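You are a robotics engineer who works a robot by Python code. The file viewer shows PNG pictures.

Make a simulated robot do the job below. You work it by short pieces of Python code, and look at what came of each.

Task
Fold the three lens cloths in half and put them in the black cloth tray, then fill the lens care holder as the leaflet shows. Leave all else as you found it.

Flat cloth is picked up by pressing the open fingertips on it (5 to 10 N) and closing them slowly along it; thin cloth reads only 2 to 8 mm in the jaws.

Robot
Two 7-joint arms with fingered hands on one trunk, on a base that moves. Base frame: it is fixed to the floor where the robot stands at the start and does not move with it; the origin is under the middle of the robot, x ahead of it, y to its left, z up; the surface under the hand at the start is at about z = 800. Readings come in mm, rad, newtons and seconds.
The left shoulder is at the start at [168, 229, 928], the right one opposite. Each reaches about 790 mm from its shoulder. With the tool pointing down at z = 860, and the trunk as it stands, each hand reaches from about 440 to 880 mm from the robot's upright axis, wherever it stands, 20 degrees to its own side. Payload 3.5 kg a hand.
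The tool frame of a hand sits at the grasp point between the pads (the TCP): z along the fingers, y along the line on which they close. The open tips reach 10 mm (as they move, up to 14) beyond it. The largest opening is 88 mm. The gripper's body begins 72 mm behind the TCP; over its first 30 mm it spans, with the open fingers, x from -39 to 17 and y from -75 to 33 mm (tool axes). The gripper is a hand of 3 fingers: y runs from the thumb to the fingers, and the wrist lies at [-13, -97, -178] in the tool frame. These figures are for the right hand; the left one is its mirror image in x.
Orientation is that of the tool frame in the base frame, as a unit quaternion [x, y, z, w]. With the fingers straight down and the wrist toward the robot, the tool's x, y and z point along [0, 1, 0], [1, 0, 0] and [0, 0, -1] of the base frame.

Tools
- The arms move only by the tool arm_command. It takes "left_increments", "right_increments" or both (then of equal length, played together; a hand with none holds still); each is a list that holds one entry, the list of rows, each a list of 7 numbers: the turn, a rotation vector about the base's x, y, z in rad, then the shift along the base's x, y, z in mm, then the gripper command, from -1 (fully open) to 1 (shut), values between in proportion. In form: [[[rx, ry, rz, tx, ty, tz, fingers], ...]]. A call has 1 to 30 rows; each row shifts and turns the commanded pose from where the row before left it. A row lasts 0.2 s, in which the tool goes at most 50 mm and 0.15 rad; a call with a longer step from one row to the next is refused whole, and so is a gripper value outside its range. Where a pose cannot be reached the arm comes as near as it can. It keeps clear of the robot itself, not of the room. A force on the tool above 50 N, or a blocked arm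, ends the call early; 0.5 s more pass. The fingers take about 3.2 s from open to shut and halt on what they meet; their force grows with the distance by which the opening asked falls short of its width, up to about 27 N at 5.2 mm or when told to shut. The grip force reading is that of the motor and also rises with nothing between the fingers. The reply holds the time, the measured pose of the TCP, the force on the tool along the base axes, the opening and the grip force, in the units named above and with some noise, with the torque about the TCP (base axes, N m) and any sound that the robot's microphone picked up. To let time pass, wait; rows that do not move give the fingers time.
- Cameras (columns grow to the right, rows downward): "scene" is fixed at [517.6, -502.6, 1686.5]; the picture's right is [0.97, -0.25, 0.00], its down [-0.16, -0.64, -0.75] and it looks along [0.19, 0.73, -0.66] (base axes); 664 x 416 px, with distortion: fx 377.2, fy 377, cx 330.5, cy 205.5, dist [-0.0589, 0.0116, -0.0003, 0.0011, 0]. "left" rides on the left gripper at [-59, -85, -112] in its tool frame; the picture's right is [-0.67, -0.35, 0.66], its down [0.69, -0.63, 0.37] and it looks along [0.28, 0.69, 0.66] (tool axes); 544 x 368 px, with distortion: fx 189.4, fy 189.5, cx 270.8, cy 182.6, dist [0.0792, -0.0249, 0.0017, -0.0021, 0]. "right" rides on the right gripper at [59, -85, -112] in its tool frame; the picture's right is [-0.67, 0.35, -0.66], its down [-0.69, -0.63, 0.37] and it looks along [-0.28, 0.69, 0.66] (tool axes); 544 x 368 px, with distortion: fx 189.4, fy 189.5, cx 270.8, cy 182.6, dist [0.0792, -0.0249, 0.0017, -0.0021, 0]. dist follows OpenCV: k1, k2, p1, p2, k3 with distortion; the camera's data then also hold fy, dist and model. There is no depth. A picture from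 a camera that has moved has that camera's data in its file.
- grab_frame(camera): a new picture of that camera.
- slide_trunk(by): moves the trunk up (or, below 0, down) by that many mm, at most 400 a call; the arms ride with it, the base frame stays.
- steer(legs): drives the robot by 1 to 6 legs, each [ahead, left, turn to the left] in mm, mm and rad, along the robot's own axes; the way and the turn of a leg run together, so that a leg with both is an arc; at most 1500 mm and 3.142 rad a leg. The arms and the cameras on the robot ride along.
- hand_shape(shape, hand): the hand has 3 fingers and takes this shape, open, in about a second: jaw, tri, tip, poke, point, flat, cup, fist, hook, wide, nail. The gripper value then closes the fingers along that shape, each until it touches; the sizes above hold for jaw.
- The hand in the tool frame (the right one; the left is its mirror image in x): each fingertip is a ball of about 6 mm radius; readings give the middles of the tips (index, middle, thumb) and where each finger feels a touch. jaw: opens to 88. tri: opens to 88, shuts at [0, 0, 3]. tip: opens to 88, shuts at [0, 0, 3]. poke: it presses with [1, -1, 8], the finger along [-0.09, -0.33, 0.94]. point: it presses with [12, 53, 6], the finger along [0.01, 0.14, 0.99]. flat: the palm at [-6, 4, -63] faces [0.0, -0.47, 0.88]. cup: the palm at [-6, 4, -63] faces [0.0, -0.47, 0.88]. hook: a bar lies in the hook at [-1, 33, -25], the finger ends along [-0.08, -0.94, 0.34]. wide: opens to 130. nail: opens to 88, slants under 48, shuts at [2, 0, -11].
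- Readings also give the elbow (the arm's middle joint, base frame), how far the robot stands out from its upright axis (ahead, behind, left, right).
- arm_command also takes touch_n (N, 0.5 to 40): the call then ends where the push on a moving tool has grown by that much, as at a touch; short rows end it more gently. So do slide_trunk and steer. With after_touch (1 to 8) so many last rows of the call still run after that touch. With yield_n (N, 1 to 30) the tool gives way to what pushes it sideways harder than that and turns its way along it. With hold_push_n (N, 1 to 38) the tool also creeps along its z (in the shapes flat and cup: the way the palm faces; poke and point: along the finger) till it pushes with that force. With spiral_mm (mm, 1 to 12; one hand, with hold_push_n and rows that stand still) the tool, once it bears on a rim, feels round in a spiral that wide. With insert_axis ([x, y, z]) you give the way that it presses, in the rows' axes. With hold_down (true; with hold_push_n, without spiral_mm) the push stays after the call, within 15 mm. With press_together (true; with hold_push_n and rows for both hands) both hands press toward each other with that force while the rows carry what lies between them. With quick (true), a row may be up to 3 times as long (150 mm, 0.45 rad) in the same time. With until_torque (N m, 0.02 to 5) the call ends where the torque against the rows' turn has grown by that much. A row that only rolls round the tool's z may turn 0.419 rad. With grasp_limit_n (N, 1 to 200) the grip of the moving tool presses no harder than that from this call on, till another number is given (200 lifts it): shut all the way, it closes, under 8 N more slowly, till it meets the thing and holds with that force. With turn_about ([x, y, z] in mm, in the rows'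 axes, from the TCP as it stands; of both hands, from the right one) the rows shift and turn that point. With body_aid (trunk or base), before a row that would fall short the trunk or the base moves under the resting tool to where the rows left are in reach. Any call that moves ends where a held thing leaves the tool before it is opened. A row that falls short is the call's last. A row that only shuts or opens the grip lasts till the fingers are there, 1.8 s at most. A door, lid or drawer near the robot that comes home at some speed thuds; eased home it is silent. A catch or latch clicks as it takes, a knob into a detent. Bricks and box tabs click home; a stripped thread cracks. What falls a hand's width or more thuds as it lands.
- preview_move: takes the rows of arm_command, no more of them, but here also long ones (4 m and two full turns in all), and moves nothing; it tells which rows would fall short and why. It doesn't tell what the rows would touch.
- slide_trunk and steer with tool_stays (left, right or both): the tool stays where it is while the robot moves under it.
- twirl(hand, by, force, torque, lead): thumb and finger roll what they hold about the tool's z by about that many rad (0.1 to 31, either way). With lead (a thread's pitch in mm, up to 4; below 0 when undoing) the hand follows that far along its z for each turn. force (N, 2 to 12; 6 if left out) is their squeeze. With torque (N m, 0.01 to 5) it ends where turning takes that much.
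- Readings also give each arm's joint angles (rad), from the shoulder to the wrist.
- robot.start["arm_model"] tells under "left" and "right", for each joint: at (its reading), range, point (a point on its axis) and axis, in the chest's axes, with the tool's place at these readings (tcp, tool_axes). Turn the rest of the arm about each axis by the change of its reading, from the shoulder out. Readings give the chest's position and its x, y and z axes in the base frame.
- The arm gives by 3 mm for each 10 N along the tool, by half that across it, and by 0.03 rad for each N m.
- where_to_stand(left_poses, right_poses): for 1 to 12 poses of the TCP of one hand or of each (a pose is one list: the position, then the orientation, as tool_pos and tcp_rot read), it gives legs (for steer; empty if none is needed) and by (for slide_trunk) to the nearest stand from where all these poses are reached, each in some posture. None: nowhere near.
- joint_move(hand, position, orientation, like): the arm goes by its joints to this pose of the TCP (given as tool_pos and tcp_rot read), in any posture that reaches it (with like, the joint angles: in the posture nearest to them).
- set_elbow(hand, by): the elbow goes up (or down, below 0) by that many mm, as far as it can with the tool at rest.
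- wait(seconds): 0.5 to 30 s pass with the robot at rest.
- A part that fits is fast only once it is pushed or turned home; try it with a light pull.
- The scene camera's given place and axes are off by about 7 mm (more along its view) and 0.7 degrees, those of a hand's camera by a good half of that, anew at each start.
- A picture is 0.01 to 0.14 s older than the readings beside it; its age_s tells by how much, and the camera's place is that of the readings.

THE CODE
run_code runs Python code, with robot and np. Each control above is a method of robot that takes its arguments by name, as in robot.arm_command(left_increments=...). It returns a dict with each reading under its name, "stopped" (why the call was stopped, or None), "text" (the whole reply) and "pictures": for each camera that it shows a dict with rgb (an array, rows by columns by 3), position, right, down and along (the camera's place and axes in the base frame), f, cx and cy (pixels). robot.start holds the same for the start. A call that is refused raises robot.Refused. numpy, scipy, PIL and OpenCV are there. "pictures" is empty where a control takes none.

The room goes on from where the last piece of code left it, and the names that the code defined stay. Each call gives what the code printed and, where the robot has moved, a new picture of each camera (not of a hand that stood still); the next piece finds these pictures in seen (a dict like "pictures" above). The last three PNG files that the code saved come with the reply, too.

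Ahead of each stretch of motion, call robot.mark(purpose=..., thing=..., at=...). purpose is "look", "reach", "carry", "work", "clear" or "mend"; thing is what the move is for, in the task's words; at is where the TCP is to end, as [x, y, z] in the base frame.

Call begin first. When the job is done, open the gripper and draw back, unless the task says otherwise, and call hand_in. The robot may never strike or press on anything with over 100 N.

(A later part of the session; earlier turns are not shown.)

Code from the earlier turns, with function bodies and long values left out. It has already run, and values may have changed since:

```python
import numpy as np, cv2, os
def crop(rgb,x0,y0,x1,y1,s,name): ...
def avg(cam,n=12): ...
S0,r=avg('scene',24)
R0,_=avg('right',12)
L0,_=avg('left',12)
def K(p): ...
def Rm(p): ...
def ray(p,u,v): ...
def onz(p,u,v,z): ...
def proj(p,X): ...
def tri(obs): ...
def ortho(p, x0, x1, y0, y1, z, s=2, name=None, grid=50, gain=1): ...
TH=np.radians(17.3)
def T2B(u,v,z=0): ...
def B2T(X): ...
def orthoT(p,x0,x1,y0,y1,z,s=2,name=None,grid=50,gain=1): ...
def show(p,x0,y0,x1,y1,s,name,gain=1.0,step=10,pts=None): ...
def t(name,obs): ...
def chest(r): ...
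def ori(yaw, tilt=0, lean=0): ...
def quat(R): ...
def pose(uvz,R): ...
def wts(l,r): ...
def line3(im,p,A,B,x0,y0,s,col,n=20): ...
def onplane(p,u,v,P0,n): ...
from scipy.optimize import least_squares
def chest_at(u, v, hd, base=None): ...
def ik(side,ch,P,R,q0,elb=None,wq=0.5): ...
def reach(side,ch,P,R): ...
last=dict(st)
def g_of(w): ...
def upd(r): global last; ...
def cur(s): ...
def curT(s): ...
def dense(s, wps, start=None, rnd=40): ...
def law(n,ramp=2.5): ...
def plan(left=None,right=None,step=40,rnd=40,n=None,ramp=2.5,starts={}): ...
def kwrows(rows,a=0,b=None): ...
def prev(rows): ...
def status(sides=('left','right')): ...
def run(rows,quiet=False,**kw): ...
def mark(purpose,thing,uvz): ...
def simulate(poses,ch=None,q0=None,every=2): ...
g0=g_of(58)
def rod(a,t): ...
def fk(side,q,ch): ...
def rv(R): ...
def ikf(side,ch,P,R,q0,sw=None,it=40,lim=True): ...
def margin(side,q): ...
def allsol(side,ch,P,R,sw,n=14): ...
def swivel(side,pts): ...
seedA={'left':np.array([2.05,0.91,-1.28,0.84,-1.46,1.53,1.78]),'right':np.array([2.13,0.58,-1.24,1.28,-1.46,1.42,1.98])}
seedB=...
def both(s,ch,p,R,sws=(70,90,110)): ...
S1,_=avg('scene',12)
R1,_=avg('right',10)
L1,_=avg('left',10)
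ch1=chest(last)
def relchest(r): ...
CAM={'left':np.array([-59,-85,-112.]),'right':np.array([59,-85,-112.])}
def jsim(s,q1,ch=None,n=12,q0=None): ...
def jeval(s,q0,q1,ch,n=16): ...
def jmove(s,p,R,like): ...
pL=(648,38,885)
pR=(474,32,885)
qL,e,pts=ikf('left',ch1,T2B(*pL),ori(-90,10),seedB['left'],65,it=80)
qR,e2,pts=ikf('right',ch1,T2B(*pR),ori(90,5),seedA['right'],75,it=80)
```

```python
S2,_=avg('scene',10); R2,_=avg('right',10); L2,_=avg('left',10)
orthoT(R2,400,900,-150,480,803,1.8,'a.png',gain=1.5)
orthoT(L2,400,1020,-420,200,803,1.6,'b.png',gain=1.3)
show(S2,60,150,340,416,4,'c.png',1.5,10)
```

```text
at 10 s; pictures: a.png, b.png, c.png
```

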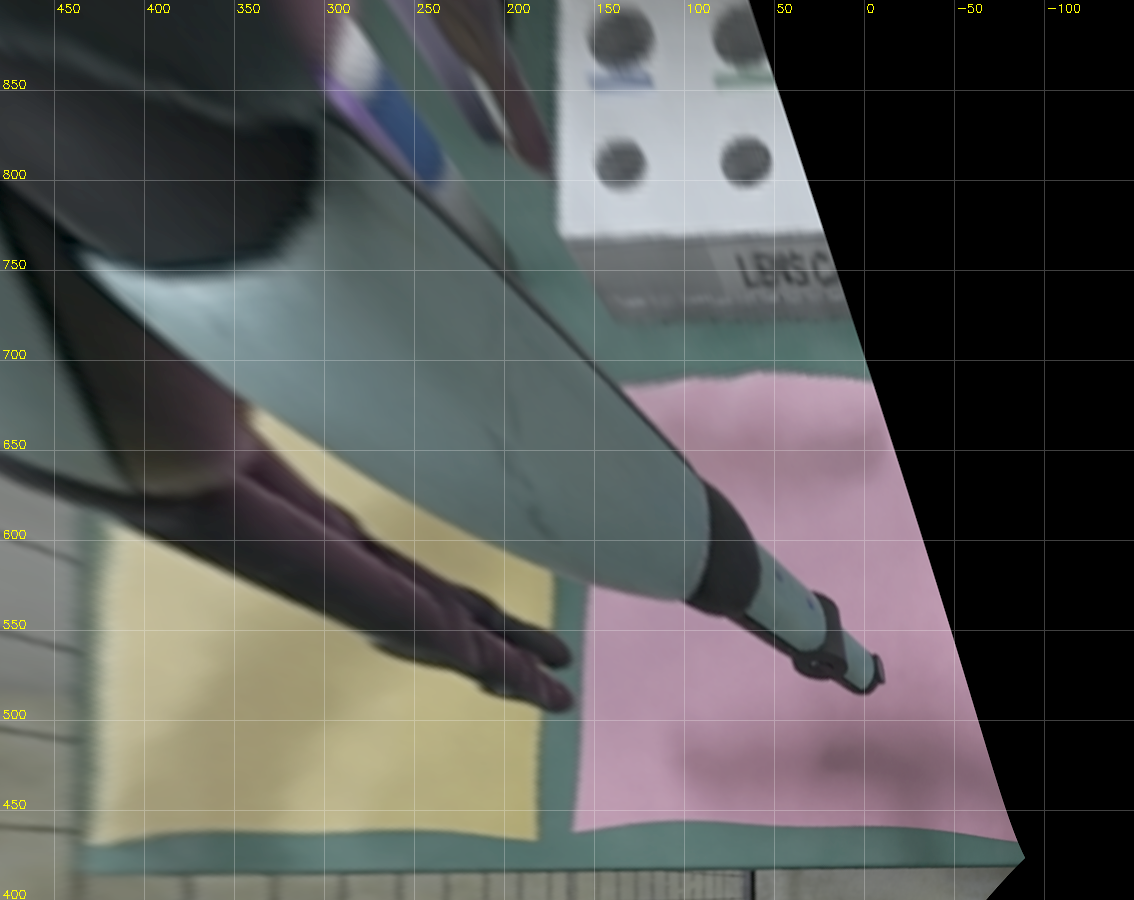

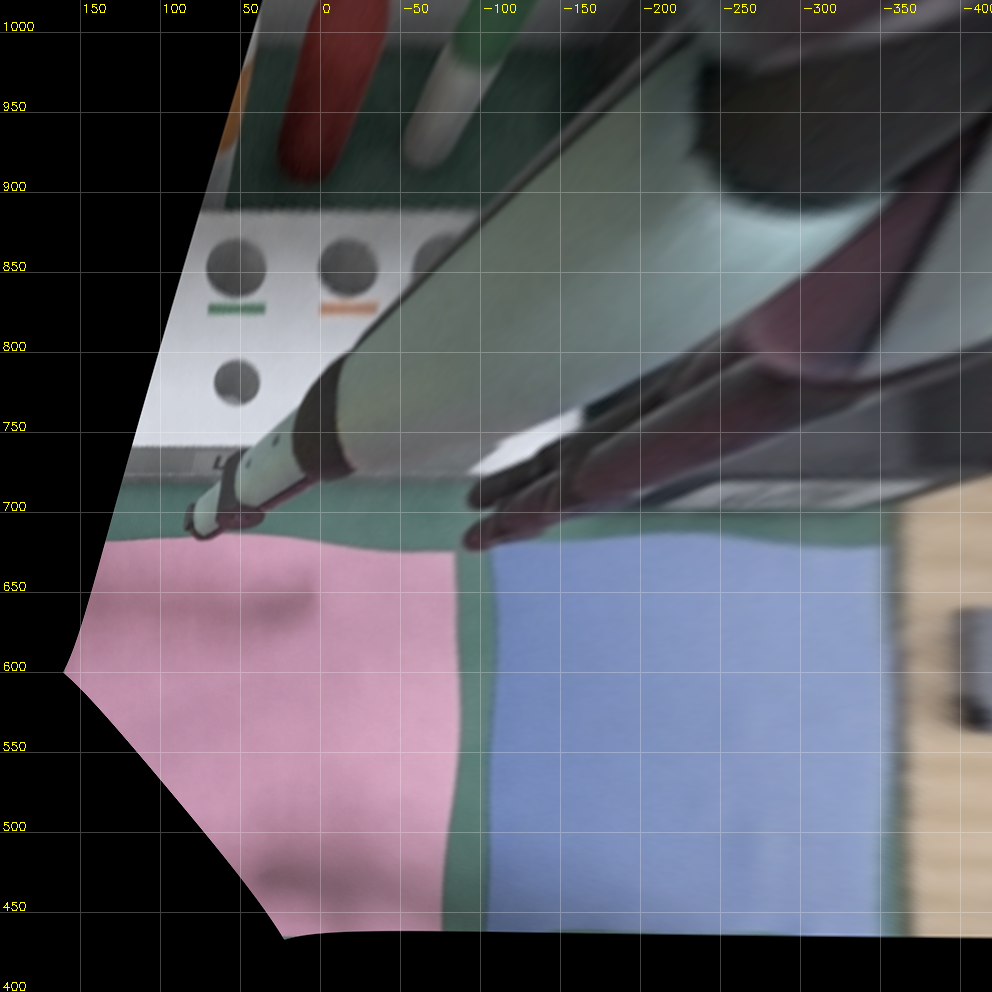

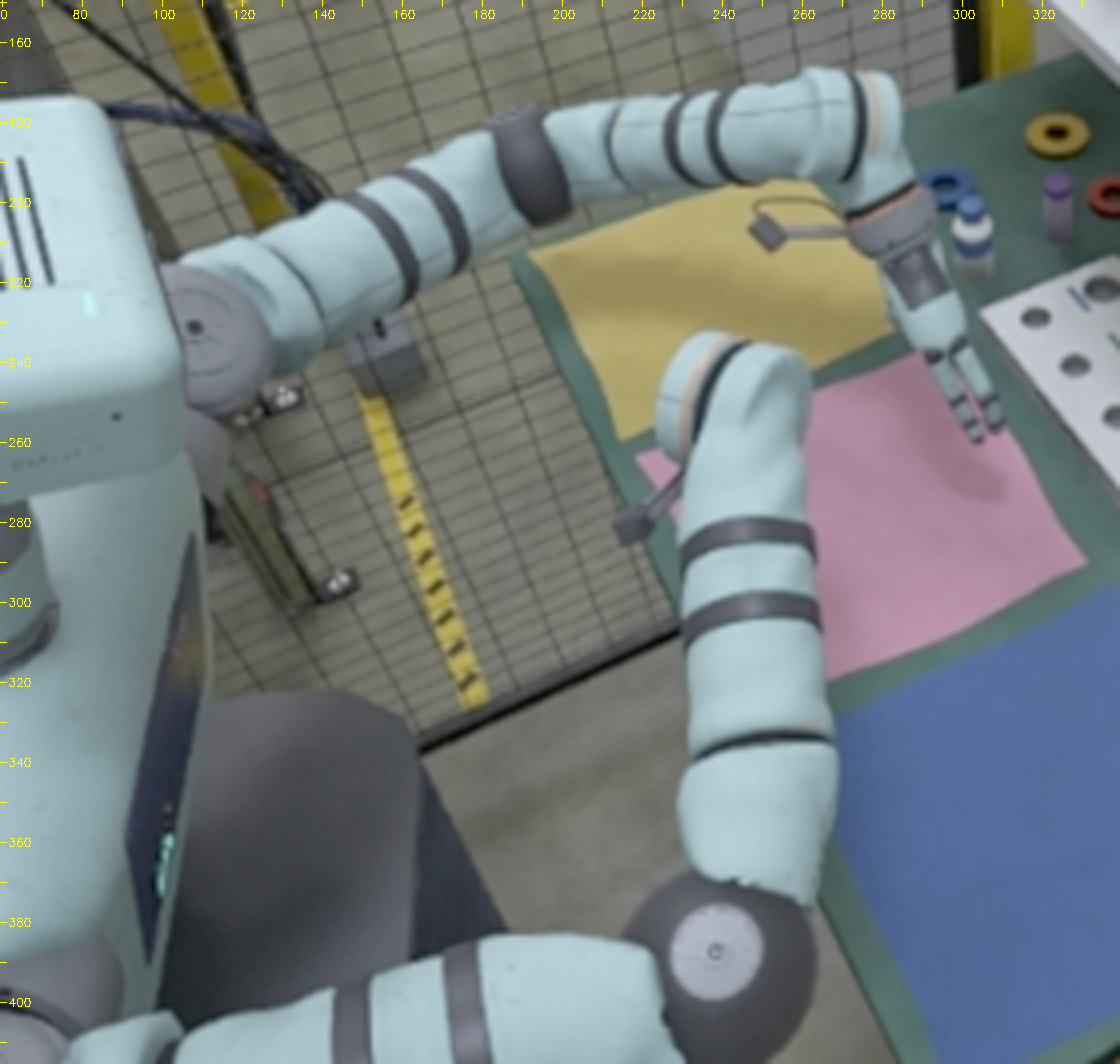

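```python
from scipy.ndimage import map_coordinates, gaussian_filter1d
def T2Bn(A):
    A=np.atleast_2d(np.array(A,float)); return np.stack([A[:,0]*np.cos(TH)-A[:,1]*np.sin(TH),A[:,0]*np.sin(TH)+A[:,1]*np.cos(TH),A[:,2]],1)
def samp(p,A):
    sh=A.shape[:-1]; uv=proj(p,T2Bn(A.reshape(-1,3))); img=p.get('f32',p['rgb']).astype(np.float32)
    ok=(uv[:,0]>1)&(uv[:,1]>1)&(uv[:,0]<img.shape[1]-2)&(uv[:,1]<img.shape[0]-2)
    uv=np.where(ok[:,None],uv,0)
    out=np.stack([map_coordinates(img[...,k],[uv[:,1],uv[:,0]],order=1) for k in range(3)],1); out[~ok]=np.nan
    return out.reshape(sh+(3,))
def fitcircle(p,c,r0,search=14,sign=1):
    c=np.array(c,float); a=np.linspace(0,2*np.pi,48,endpoint=False); d=np.stack([np.cos(a),np.sin(a),0*a],1)
    if search:
        g=np.arange(-search,search+.1,2.); C=np.array([[c[0]+x,c[1]+y,c[2]] for x in g for y in g])
        sc=sign*(samp(p,C[:,None]+d[None,::2]*(r0+3)).mean(-1)-samp(p,C[:,None]+d[None,::2]*(r0-3)).mean(-1))
        sc=np.nan_to_num(sc,nan=-20); sc=np.minimum(sc,np.percentile(sc,90)*2+30).mean(1); c=C[np.argmax(sc)]
    r=r0
    for it in range(4):
        rs=np.arange(r-5,r+5.01,0.25); I=samp(p,c+d[:,None]*rs[None,:,None]).mean(-1)
        ok=~np.isnan(I).any(1); I=np.nan_to_num(I); G=sign*gaussian_filter1d(I,3,axis=1,order=1,mode='nearest')
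        gm=G.max(1); W=np.clip(G-0.6*gm[:,None],0,None); re=(W*rs).sum(1)/(W.sum(1)+1e-9); ok&=gm>0.25*np.median(gm[ok]) if ok.any() else ok
        if ok.sum()<20: return None
        A=np.c_[d[:,:2],np.ones(48)]; w=ok*1.
        for k in range(6):
            x=np.linalg.lstsq(A*w[:,None],re*w,rcond=None)[0]; res=re-A@x; w=ok/np.sqrt(1+(res/0.4)**2)
        c=c+[x[0],x[1],0]; r=x[2]
    good=(ok&(np.abs(res)<0.7)).mean()
    return c,r,good,np.median(gm)
def fitcorner(p,c,du,dv,search=14):
    # cloth corner; the cloth lies toward (du,dv) from it
    c=np.array(c,float)
    for it,S in enumerate((search,5,4)):
        lines=[]
        for ax,sg in ((0,du),(1,dv)):
            ts=np.arange(8 if it else 16,36,2.)*sg; ss=np.arange(-S,S+.01,0.25); A=np.zeros((len(ts),len(ss),3))+c
            A[...,ax]+=ts[:,None]; A[...,1-ax]+=ss[None]
            I=samp(p,A)
            if np.isnan(I).any(): return None
            G=np.linalg.norm(gaussian_filter1d(I,3,axis=1,order=1,mode='nearest'),axis=2); gm=G.max(1)
            W=np.clip(G-0.6*gm[:,None],0,None); e=(W*ss).sum(1)/W.sum(1); k=np.polyfit(ts,e,1); lines.append((k,np.std(e-np.polyval(k,ts))))
        (k0,s0),(k1,s1)=lines
        x=np.linalg.solve([[-k0[0],1],[1,-k1[0]]],[k0[1],k1[1]]); c=c+[x[0],x[1],0]
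    return c,max(s0,s1)
HOL={'hb':((822,119,830),15.5),'hg':((822,58,830),15.5),'ho':((822,-3,830),15.5),'hr':((820,-62,830),20.5),'v1':((757,119,830),12.3),'v2':((757,58,830),12.3),'v3':((757,-3,830),12.3),'hk':((757,-62,830),14)}
COR={'pFR':((680,-88,803),-1,1),'pFL':((686,156,803),-1,-1),'pNR':((432,-77,803),1,1),'pNL':((435,163,803),1,-1),'bFL':((685,-113,803),-1,-1),'bFR':((682,-356,803),-1,1),'bNL':((437,-107,803),1,-1),
     'yFR':((683,187,803),-1,1),'yFL':((683,436,803),-1,-1),'yNR':((431,183,803),1,1),'yNL':((429,432,803),1,-1)}
VIEWS={'S0':('scene',S0),'S2':('scene',S2),'R0':('right',R0),'L0':('left',L0),'R1':('right',R1),'L1':('left',L1),'R2':('right',R2),'L2':('left',L2)}
OBS=[]
for vn,(cam,p) in VIEWS.items():
    for n,(c_,r0) in HOL.items():
        o=fitcircle(p,c_,r0)
        if o and o[2]>0.7 and abs(o[1]-r0)<2 and o[3]>0.8:
            OBS.append((vn,n,proj(p,T2B(*o[0]))[0])); print(vn,n,np.round(o[0],1),round(o[1],1),round(o[2],2),round(o[3],1))
    for n,(c_,du,dv) in COR.items():
        o=fitcorner(p,c_,du,dv)
        if o and o[1]<0.35 and np.linalg.norm(o[0]-c_)<16:
            OBS.append((vn,n,proj(p,T2B(*o[0]))[0])); print(vn,n,np.round(o[0],1),round(o[1],2))
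```

```text
S0 hb [825.4 117.5 830. ] 15.8 0.9 2.3
S0 hg [824.9  55.3 830. ] 15.9 0.88 2.3
S0 ho [824.8  -6.7 830. ] 16.0 0.9 2.4
S0 hr [822.7 -63.1 830. ] 21.3 0.96 2.3
S0 v1 [761.8 117.3 830. ] 12.1 0.96 3.8
S0 v2 [761.3  55.7 830. ] 11.8 1.0 3.5
S0 v3 [761.6  -6.2 830. ] 11.9 1.0 3.7
S0 hk [761.1 -63.1 830. ] 14.2 0.98 3.6
S0 pFL [691.4 159.2 803. ] 0.28
S0 pNR [431.9 -78.1 803. ] 0.24
S0 bFL [ 689.  -113.1  803. ] 0.12
S0 bFR [ 683.8 -362.1  803. ] 0.17
S0 bNL [ 438.3 -105.9  803. ] 0.23
S2 hb [825.4 117.5 830. ] 15.8 0.9 2.3
S2 hg [824.9  55.3 830. ] 15.9 0.92 2.3
S2 ho [824.8  -6.7 830. ] 16.0 0.96 2.3
S2 hr [822.7 -63.1 830. ] 21.3 0.96 2.2
S2 v1 [761.8 117.3 830. ] 12.1 1.0 3.7
S2 v2 [761.3  55.7 830. ] 11.8 1.0 3.5
S2 v3 [761.6  -6.3 830. ] 11.9 1.0 3.6
S2 hk [761.2 -63.1 830. ] 14.2 0.98 3.5
S2 bFL [ 688.9 -113.2  803. ] 0.15
S2 bFR [ 683.7 -362.   803. ] 0.26
R0 hb [824.3 122.4 830. ] 16.5 0.9 4.2
R0 hg [824.   60.4 830. ] 16.4 0.85 4.0
R0 ho [823.6  -1.3 830. ] 16.1 0.85 3.2
R0 hr [821.3 -58.  830. ] 21.2 1.0 3.2
R0 v1 [760.4 121.9 830. ] 12.5 1.0 6.4
R0 v2 [760.3  59.8 830. ] 12.4 0.96 5.8
R0 v3 [760.1  -2.  830. ] 12.4 0.98 5.2
R0 hk [759.7 -58.7 830. ] 14.3 1.0 4.8
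R0 pFR [682.6 -87.2 803. ] 0.27
R0 pFL [690.6 162.5 803. ] 0.12
R0 pNR [430.  -78.2 803. ] 0.19
R0 bFL [ 688.4 -110.9  803. ] 0.16
R0 bNL [ 437.1 -106.4  803. ] 0.2
L0 hb [814.2 113.2 830. ] 15.3 0.75 2.7
L0 hg [815.   52.1 830. ] 15.5 0.75 2.6
L0 ho [815.4  -9.6 830. ] 15.6 0.9 2.9
L0 hr [814.3 -65.9 830. ] 20.9 0.9 3.1
L0 v1 [751.2 113.  830. ] 11.9 0.9 4.5
L0 v2 [751.7  51.5 830. ] 12.0 0.96 4.8
L0 v3 [752.2  -9.7 830. ] 11.9 0.98 4.7
L0 hk [753.1 -66.4 830. ] 14.0 0.94 4.8
L0 pFR [677.3 -98.6 803. ] 0.13
L0 pFL [682.7 150.8 803. ] 0.18
L0 pNL [432.  160.7 803. ] 0.19
L0 yFR [678.5 180.4 803. ] 0.23
L0 yNR [427.  181.9 803. ] 0.13
L0 yNL [426.5 430.  803. ] 0.27
R1 hb [824.4 123.  830. ] 16.3 0.9 4.3
R1 hg [824.1  61.1 830. ] 16.3 0.85 3.4
R1 ho [ 8.241e+02 -4.000e-01  8.300e+02] 16.2 0.9 3.1
R1 hr [821.7 -57.2 830. ] 21.2 0.94 2.9
R1 v1 [760.5 122.6 830. ] 12.6 1.0 5.6
R1 v2 [760.3  60.6 830. ] 12.3 1.0 5.3
R1 v3 [760.2  -1.1 830. ] 12.4 1.0 4.7
R1 hk [760.1 -58.  830. ] 14.4 1.0 4.2
R1 pFR [682.7 -86.6 803. ] 0.2
R1 pFL [690.1 163.2 803. ] 0.23
R1 pNR [429.8 -77.4 803. ] 0.21
R1 bFL [ 688.3 -110.   803. ] 0.15
R1 bNL [ 437.1 -105.8  803. ] 0.14
L1 hg [816.2  50.5 830. ] 15.6 0.85 2.4
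L1 ho [817.  -10.9 830. ] 15.7 0.88 2.6
L1 hr [815.1 -67.6 830. ] 20.8 0.98 2.6
L1 v1 [752.5 111.7 830. ] 11.7 1.0 4.5
L1 v2 [753.   50.2 830. ] 11.7 1.0 4.4
L1 v3 [753.5 -11.4 830. ] 11.8 0.92 4.3
L1 hk [753.9 -67.9 830. ] 14.0 0.85 4.2
L1 pFR [677.3 -99.7 803. ] 0.25
L1 pFL [683.2 150.4 803. ] 0.19
L1 pNL [432.  159.9 803. ] 0.17
L1 yFR [678.8 179.9 803. ] 0.19
L1 yFL [676.9 427.6 803. ] 0.23
L1 yNR [427.1 180.9 803. ] 0.12
L1 yNL [426.6 429.8 803. ] 0.27
R2 hb [810.3 108.  830. ] 15.5 0.75 3.0
R2 v1 [750.4 108.1 830. ] 11.9 0.92 4.9
R2 v2 [751.8  48.5 830. ] 12.0 0.96 6.4
R2 pNL [438.6 161.3 803. ] 0.23
R2 yNR [433.3 182.3 803. ] 0.21
L2 hg [810.5  63.1 830. ] 15.9 1.0 5.9
L2 ho [810.6   3.7 830. ] 15.7 0.96 4.9
L2 v2 [749.6  62.7 830. ] 12.2 1.0 9.1
L2 pFR [675.3 -83.5 803. ] 0.15
L2 bFL [ 680.7 -107.3  803. ] 0.31
L2 bFR [ 678.3 -353.5  803. ] 0.33
at 10 s; pictures: none, as the robot has not moved
```

```python
CAL={'scene':np.zeros(6),'left':np.zeros(6),'right':np.zeros(6)}
def corr(p,x):
    q=dict(p); M=Rm(p); Uo,_,Vt=np.linalg.svd(M); M=Uo@Vt
    q['position']=np.array(p['position'])+M.T@x[:3]; M2=cv2.Rodrigues(np.array(x[3:6],float))[0]@M
    q['right'],q['down'],q['along']=M2; return q
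def cal(cam,p): return corr(p,CAL[cam])
PT={}
def ba(zcloth=None,verbose=True,viewsig=(0.7,0.002),extra=None):
    names=sorted({o[1] for o in OBS}); vns=sorted({o[0] for o in OBS}); cams=['scene','left','right']
    hv=[v for v in vns if VIEWS[v][0]!='scene']
    for n in names:
        if n not in PT: PT[n]=np.array((HOL.get(n) or COR.get(n))[0],float)
    x0=np.concatenate([CAL[c] for c in cams]+[PT[n] for n in names]+[np.zeros(6*len(hv))]); i0=18; i1=18+3*len(names)
    byv={v:[o for o in OBS if o[0]==v] for v in vns}
    def f(x,rep=False):
        P=x[i0:i1].reshape(-1,3); PB=T2Bn(P); e=[]
        for v in vns:
            cam,p=VIEWS[v]; xx=x[6*cams.index(cam):6*cams.index(cam)+6].copy()
            if v in hv:
                d=x[i1+6*hv.index(v):i1+6*hv.index(v)+6]; xx=xx+d; e.append(d/([viewsig[0]]*3+[viewsig[1]]*3))
            r=proj(corr(p,xx),PB[[names.index(o[1]) for o in byv[v]]])-np.array([o[2] for o in byv[v]])
            e.append(r.ravel()/0.2)
            if rep: print(v,len(r),'rms',round(np.sqrt((r**2).mean()),2),'max',[(o[1],np.round(a,1)) for o,a in zip(byv[v],r) if np.abs(a).max()>0.6], np.round(d,3) if v in hv else '')
        e.append(x[:6]/[5,5,9,.009,.009,.009]); e.append(x[6:12]/[3,3,4,.005,.005,.005]); e.append(x[12:18]/[3,3,4,.005,.005,.005])
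        zh=np.array([P[i,2] for i,n in enumerate(names) if n in HOL]); e.append((zh-zh.mean())/0.1)
        zc=np.array([P[i,2] for i,n in enumerate(names) if n in COR]); e.append((zc-zc.mean())/0.7)
        if zcloth: e.append([(zc.mean()-zcloth)/0.7])
        if extra: e.append(extra(x,names,P))
        return np.concatenate(e)
    s=least_squares(f,x0,loss='soft_l1',f_scale=2,x_scale='jac',max_nfev=30)
    for i,c_ in enumerate(cams): CAL[c_]=s.x[6*i:6*i+6]
    for i,n in enumerate(names): PT[n]=s.x[i0+3*i:i0+3*i+3]
    if verbose:
        f(s.x,True); print({k:np.round(np.r_[v[:3],np.degrees(v[3:])],2) for k,v in CAL.items()})
        for n in names: print(n,np.round(PT[n],1))
OBS=[o for o in OBS if o[0]!='S2']
ba()
```

```text
L0 14 rms 0.04 max [] [-0.138 -0.191 -0.016 -0.     0.     0.   ]
L1 14 rms 0.05 max [] [ 0.092  0.047  0.135 -0.     0.     0.   ]
L2 6 rms 0.06 max [] [-0.171  0.22   0.032  0.001  0.    -0.   ]
R0 13 rms 0.03 max [] [ 0.068  0.135 -0.059  0.001 -0.     0.001]
R1 13 rms 0.05 max [] [-0.003  0.126  0.11   0.    -0.     0.   ]
R2 5 rms 0.08 max [] [-0.091 -0.355  0.06  -0.001 -0.001 -0.   ]
S0 13 rms 0.07 max [] 
{'scene': array([ 0.86, -1.09, -1.06,  0.15,  0.01,  0.52]), 'left': array([-5.26,  1.41,  6.18,  0.18,  0.22, -0.13]), 'right': array([-0.47, -1.6 ,  4.04,  0.14, -0.37,  0.26])}
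bFL [ 690.6 -115.2  801. ]
bFR [ 688.2 -364.5  800.9]
bNL [ 439.8 -110.5  801. ]
hb [827.1 118.1 825.4]
hg [827.5  56.3 825.4]
hk [764.4 -62.8 825.4]
ho [827.8  -5.5 825.4]
hr [826.2 -62.2 825.4]
pFL [691.7 156.9 800.4]
pFR [685.1 -91.6 800.9]
pNL [439.9 166.4 800.7]
pNR [432.7 -82.3 800.6]
v1 [763.4 117.7 825.4]
v2 [763.8  55.8 825.4]
v3 [764.1  -6.  825.4]
yFL [685.8 435.6 800.8]
yFR [687.2 186.8 800.8]
yNL [434.1 437.1 800.8]
yNR [434.8 187.6 800.7]
at 10 s; pictures: none, as the robot has not moved
```

```python
def edge_v(p,u,v0,z=801,S=12):
    ss=np.arange(-S,S+.01,0.25); A=np.array([[[u+du,v0+s,z] for s in ss] for du in (-2,0,2)],float); I=samp(p,A).mean(0)
    if np.isnan(I).any(): return np.nan
    G=np.linalg.norm(gaussian_filter1d(I,3,axis=0,order=1,mode='nearest'),axis=1); W=np.clip(G-0.6*G.max(),0,None); return v0+(W*ss).sum()/W.sum()
us=np.arange(445,681,26)
cL1=cal('left',L1); cR1=cal('right',R1); cS2=cal('scene',S2); cS1=cal('scene',S1); cL2=cal('left',L2); cS0=cal('scene',S0)
for nm,(pl,vl),(pr,vr) in [('pink',(cL1,161),(cR1,-88)),('yellow',(cL1,436),(cL1,185)),('blue',(cR1,-113),(cS1,-362))]:
    a=np.array([edge_v(pl,u,vl) for u in us]); b=np.array([edge_v(pr,u,vr) for u in us]); print(nm,np.round(a),np.round(b),np.round((a+b)/2,1),sep='\n ')
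orthoT(cS2,420,1040,-400,470,801,1.5,'a.png',gain=1.5)
orthoT(cS2,690,1040,-400,-100,816,3,'b.png',gain=2.2,grid=25)
orthoT(cR1,690,1040,-400,-100,816,3,'c.png',gain=2.2,grid=25)
```

```text
pink
 [166. 164. 163. 162. 161. 159. 156. 154. 154. 157.]
 [-82. -83. -85. -89. -92. -94. -94. -93. -91. -91.]
 [42.1 40.5 38.8 36.8 34.5 32.4 31.1 30.9 31.6 32.7]
yellow
 [436. 435. 435. 428. 425. 436. 440. 435. 433. 435.]
 [188. 188. 187. 184. 181. 180. 181. 183. 185. 186.]
 [312.  311.5 310.7 306.  303.  307.9 310.6 309.1 309.3 310.9]
blue
 [-110. -112. -113. -113. -113. -115. -117. -118. -118. -116.]
 [  nan   nan   nan -364. -367. -369. -368. -367. -365. -364.]
 [   nan    nan    nan -238.3 -240.  -241.7 -242.6 -242.5 -241.4 -240.1]
at 10 s; pictures: a.png, b.png, c.png
```

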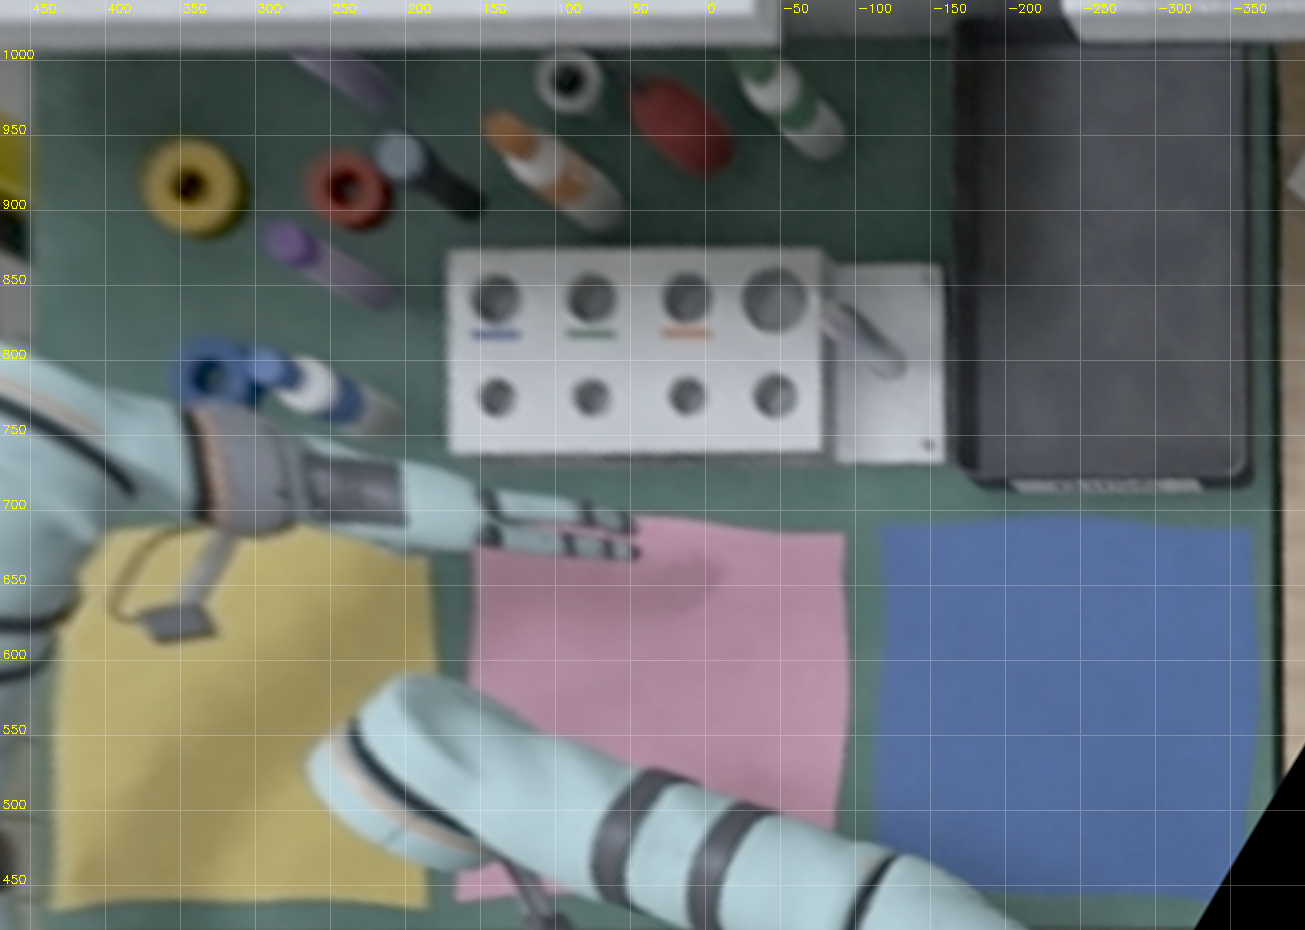

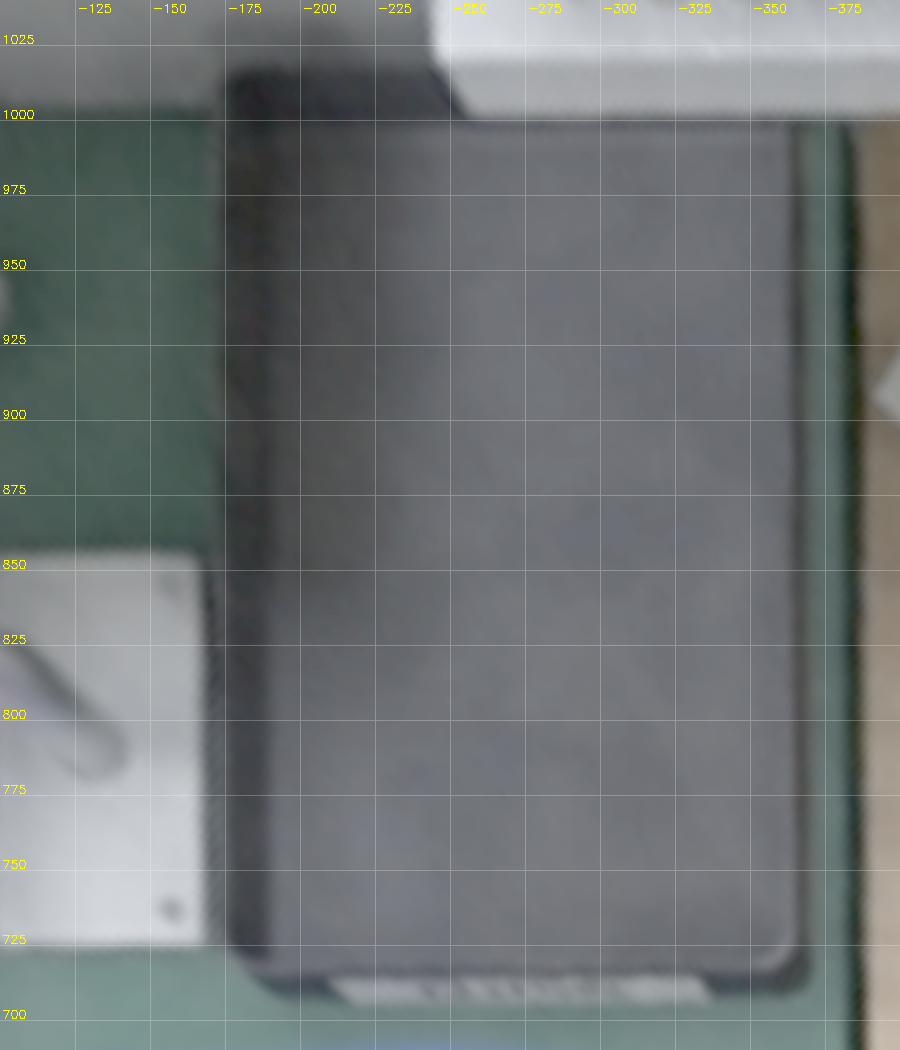

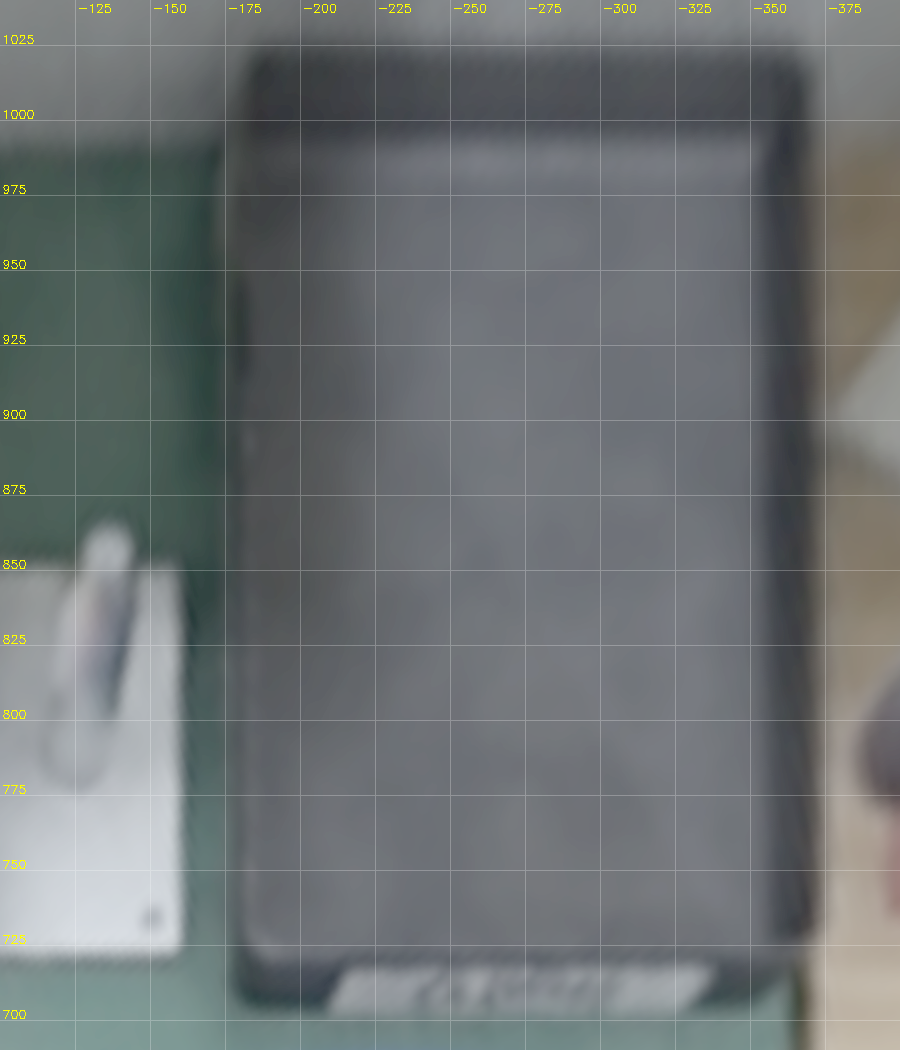

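```python
def tipsT(s):
    P,R=cur(s); return np.array([B2T(P+R@np.array(t_)) for t_ in last[s+'_fingertips']])
OL=ori(-90,8); OR=ori(90,5)
mark('reach','pink lens cloth',(660,31.5,819))
rows,poses=plan(left=[((660,31.5,840),OL,g0),((660,31.5,819),OL,g0)],right=[((473,40.5,840),OR,g0),((473,40.5,819),OR,g0)],step=16)
print(len(rows['left']))
run(rows)
for s in ('left','right'): print(s,last[s+'_fingertips'],np.round(tipsT(s),1))
```

```text
7
   >> left joints allow a turn about the tool's z of: [1.571, -1.745] | right joints allow a turn about the tool's z of: [0.524, -1.047]
t 12.7 stopped None base [-2. -1.] -17.2 chest [65.6, 1.4, 1025.3]
  left [659.9  31.6 819. ] F [0.3 0.6 0.5] w 60.2 gf 0.0 elbow [443. 322. 932.] q [ 1.12  1.02 -0.51  1.53  1.99 -1.51 -0.32]
  right [472.7  39.5 820.9] F [0.2 0.7 0. ] w 57.5 gf 0.0 elbow [ 340. -312.  962.] q [ 1.64  0.29 -1.09  1.53 -2.02  1.31  2.36]
left [[-5.0, 34.7, 4.1], [9.0, 34.9, 4.1], [0.2, -35.7, 2.9]] [[655.4  -3.1 814.2]
 [669.3  -3.4 816.2]
 [660.7  67.3 816.2]]
right [[4.7, 34.2, 2.8], [-8.7, 35.4, 3.1], [0.0, -35.2, 3.0]] [[468.2  73.7 817.7]
 [481.6  74.9 818.5]
 [473.    4.3 817.9]]
at 13 s; pictures: scene, right, left
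```

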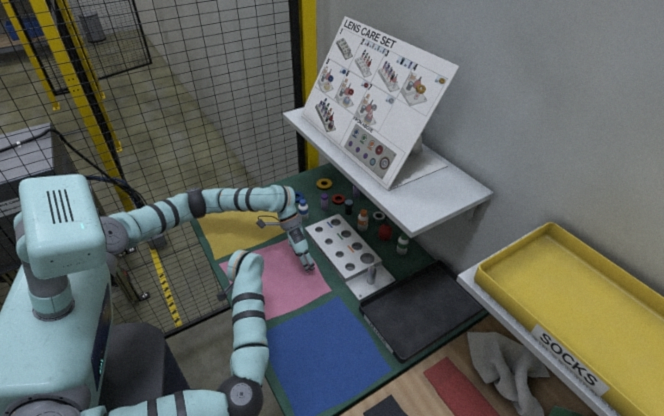

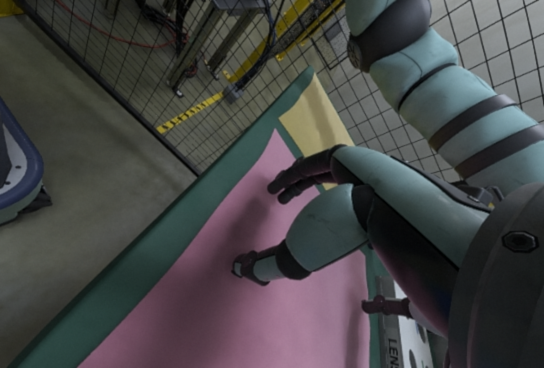

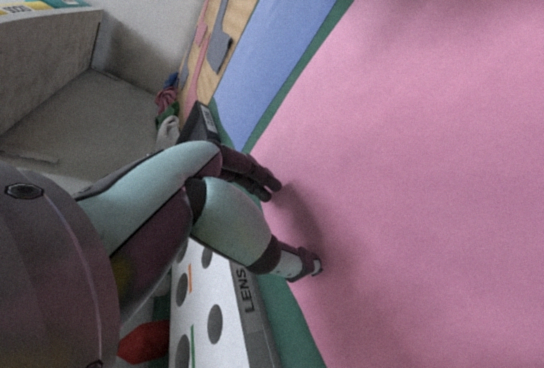

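```python
OL=ori(-90,4,0.7); OR=ori(90,3)
mark('work','pink lens cloth',(660,31.5,811))
rows,poses=plan(left=[((660,31.5,813),OL,g0)],right=[((473,40.5,812),OR,g0)],n=2)
for s in rows: rows[s]+= [[0,0,0,0,0,0,g0]]*3
run(rows,hold_push_n=7)
for s in ('left','right'): print(s,np.round(tipsT(s),1))
print(last['text'])
```

```text
>> left joints allow a turn about the tool's z of: [1.396, -2.269] | right joints allow a turn about the tool's z of: [0.524, -1.047]
t 14.2 stopped None base [-2. -1.] -17.2 chest [63.9, 0.8, 1025.5]
  left [660.2  31.5 810.2] F [-0.2  2.   7.8] w 53.6 gf 4.3 elbow [445. 315. 930.] q [ 1.13  0.99 -0.52  1.45  2.05 -1.54 -0.34]
  right [473.1  41.1 809.2] F [-0.8 -0.5  7.2] w 56.9 gf 0.1 elbow [ 338. -308.  955.] q [ 1.62  0.27 -1.1   1.48 -2.    1.3   2.33]
left [[ 6.553e+02 -1.100e+00  8.064e+02]
 [ 6.694e+02 -2.000e-01  8.086e+02]
 [ 6.604e+02  6.560e+01  8.079e+02]]
right [[468.5  75.3 806.3]
 [481.9  76.5 806.8]
 [473.3   5.  807.1]]
t: 14.2
left_tool_pos: [621.0, 226.4, 810.2]
left_tcp_rot: [0.988, 0.149, 0.036, 0.002]
left_ft_force: [-0.8, 1.8, 7.8]
left_mean force: [-0.37, 0.69, 5.37]
left_moment: [0.13, -0.11, 0.15]
left_grip_width: 53.6
left_finger_force: 4.3
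left_shape: jaw
left_fingertips: [[-5.1, 32.5, 3.9], [9.1, 31.6, 2.7], [-0.1, -34.1, 1.8]]
left_joint angles: [1.134, 0.988, -0.52, 1.449, 2.051, -1.545, -0.342]
left_elbow: [331.0, 433.0, 930.0]
right_tool_pos: [439.5, 179.9, 809.2]
right_tcp_rot: [-0.151, 0.988, 0.007, 0.029]
right_ft_force: [-0.6, -0.7, 7.2]
right_mean force: [-0.32, -0.29, 8.13]
right_moment: [0.09, -0.03, -0.01]
right_grip_width: 56.9
right_finger_force: 0.1
right_shape: jaw
right_fingertips: [[4.7, 34.2, 2.8], [-8.7, 35.4, 3.1], [0.0, -36.1, 1.9]]
right_joint angles: [1.621, 0.274, -1.101, 1.485, -2.005, 1.299, 2.33]
right_elbow: [414.0, -194.0, 955.0]
left joints allow a turn about the tool's z of: [1.396, -2.269]
right joints allow a turn about the tool's z of: [0.524, -1.047]
trunk travel left (down, up): [-114.0, 341.0]
robot x, y, heading: [-1.7, -2.1, 0.001]
stands out: [650.0, 240.0, 510.0, 300.0]
chest position: [63.9, 0.8, 1025.5]
chest axes: [[0.953, -0.0002, -0.3028], [-0.0001, 1.0, -0.0008], [0.3028, 0.0008, 0.953]]
at 14 s; pictures: scene, right, left
```

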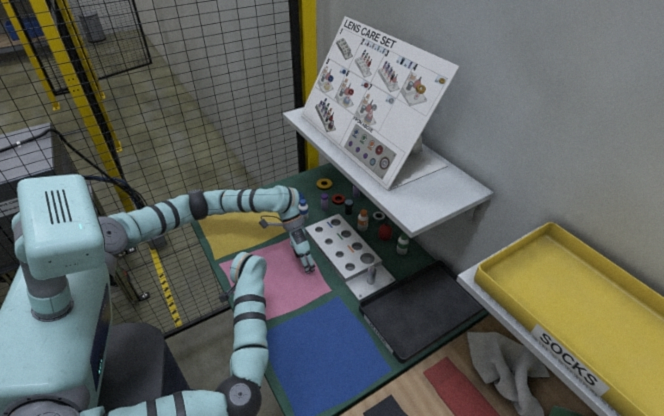

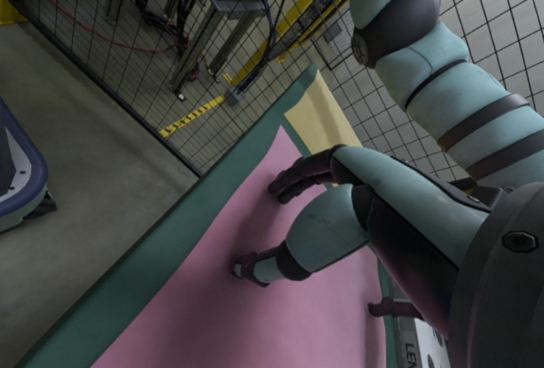

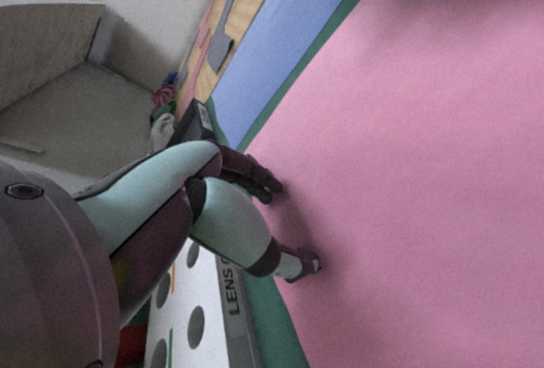

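```python
def closerows(w0): 
    ws=list(np.arange(w0-4,13,-4.)); return [[0,0,0,0,0,0,g_of(w)] for w in ws]+[[0,0,0,0,0,0,1.0]]*3
cr=closerows(56)
run({'left':cr,'right':cr},hold_push_n=7)
for s in ('left','right'): print(s,np.round(tipsT(s),1))
print([l for l in last['text'].split('\n') if 'touch' in l or 'feel' in l])
```

```text
>> left joints allow a turn about the tool's z of: [1.396, -2.269] | right joints allow a turn about the tool's z of: [0.698, -1.047] | stopped in row 4 (right hand): the held thing left the tool; the commanded pose is now the measured one
STOPPED stopped in row 4 (right hand): the held thing left the tool; the commanded pose is now the measured one
t 17.0 stopped stopped in row 4 (right hand): the held thing left the tool; the commanded pose is now the measured one base [-2. -1.] -17.2 chest [64.2, 1.4, 1025.4]
  left [660.2  31.5 810.6] F [0.9 2.  2.7] w 48.5 gf 0.0 elbow [446. 315. 930.] q [ 1.14  0.99 -0.52  1.45  2.05 -1.54 -0.34]
  right [472.9  41.2 809.7] F [-0.9 -2.1  8.1] w 37.9 gf 0.0 elbow [ 338. -308.  955.] q [ 1.62  0.28 -1.1   1.49 -2.    1.3   2.33]
left [[655.4   1.7 806.2]
 [669.9   4.7 807.9]
 [660.4  65.6 808.3]]
right [[467.5  69.6 806.7]
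 [481.5  66.9 808.4]
 [472.7  13.8 807. ]]
[]
at 17 s; pictures: scene, right, left
```

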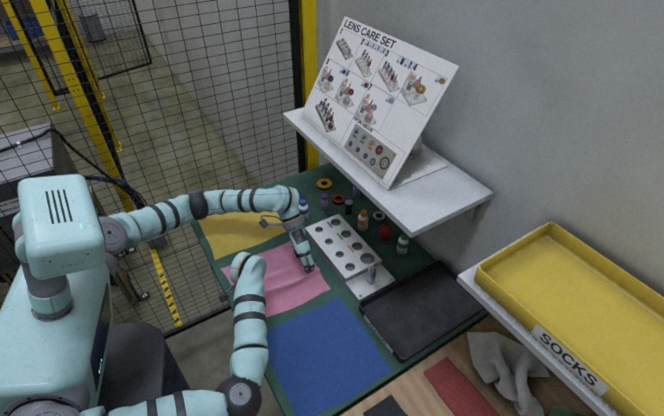

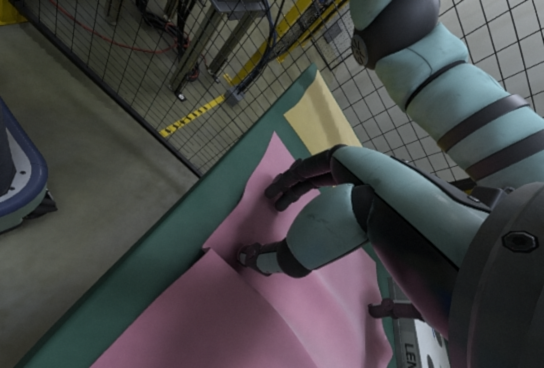

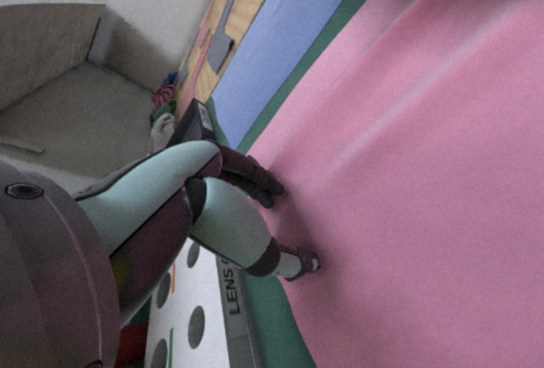

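```python
S3,_=avg('scene',8); R3,_=avg('right',8); L3,_=avg('left',8)
show(R3,120,100,420,368,4,'a.png',1.6,10)
show(L3,220,0,544,368,3,'b.png',1.0,10)
show(S3,200,210,350,345,7,'c.png',1.0,10)
print(last['text'])
```

```text
t: 17.0
left_tool_pos: [621.0, 226.4, 810.6]
left_tcp_rot: [0.988, 0.149, 0.035, 0.002]
left_ft_force: [0.3, 2.2, 2.7]
left_mean force: [0.19, 1.33, 5.94]
left_moment: [-0.02, 0.12, 0.05]
left_grip_width: 48.5
left_finger_force: 0.0
left_shape: jaw
left_fingertips: [[-5.1, 29.7, 4.5], [9.5, 26.7, 3.7], [-0.1, -34.1, 1.8]]
left_joint angles: [1.136, 0.99, -0.52, 1.452, 2.051, -1.545, -0.339]
left_elbow: [332.0, 433.0, 930.1]
right_tool_pos: [439.2, 180.0, 809.7]
right_tcp_rot: [-0.151, 0.988, 0.007, 0.029]
right_ft_force: [-0.2, -2.3, 8.1]
right_mean force: [-0.89, 0.66, 5.49]
right_moment: [0.17, -0.15, 0.05]
right_grip_width: 37.9
right_finger_force: 0.0
right_shape: jaw
right_fingertips: [[5.5, 28.3, 2.8], [-8.6, 25.6, 1.9], [0.3, -27.5, 2.5]]
right_joint angles: [1.621, 0.276, -1.1, 1.489, -2.005, 1.299, 2.332]
right_elbow: [414.0, -194.0, 955.0]
left joints allow a turn about the tool's z of: [1.396, -2.269]
right joints allow a turn about the tool's z of: [0.698, -1.047]
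trunk travel left (down, up): [-114.0, 341.0]
robot x, y, heading: [-1.7, -2.1, 0.001]
stands out: [650.0, 240.0, 510.0, 300.0]
chest position: [64.2, 1.4, 1025.4]
chest axes: [[0.9529, -0.0004, -0.3032], [0.0, 1.0, -0.0014], [0.3032, 0.0013, 0.9529]]
stopped in row 4 (right hand): the held thing left the tool; the commanded pose is now the measured one
at 18 s; pictures: a.png, b.png, c.png
```

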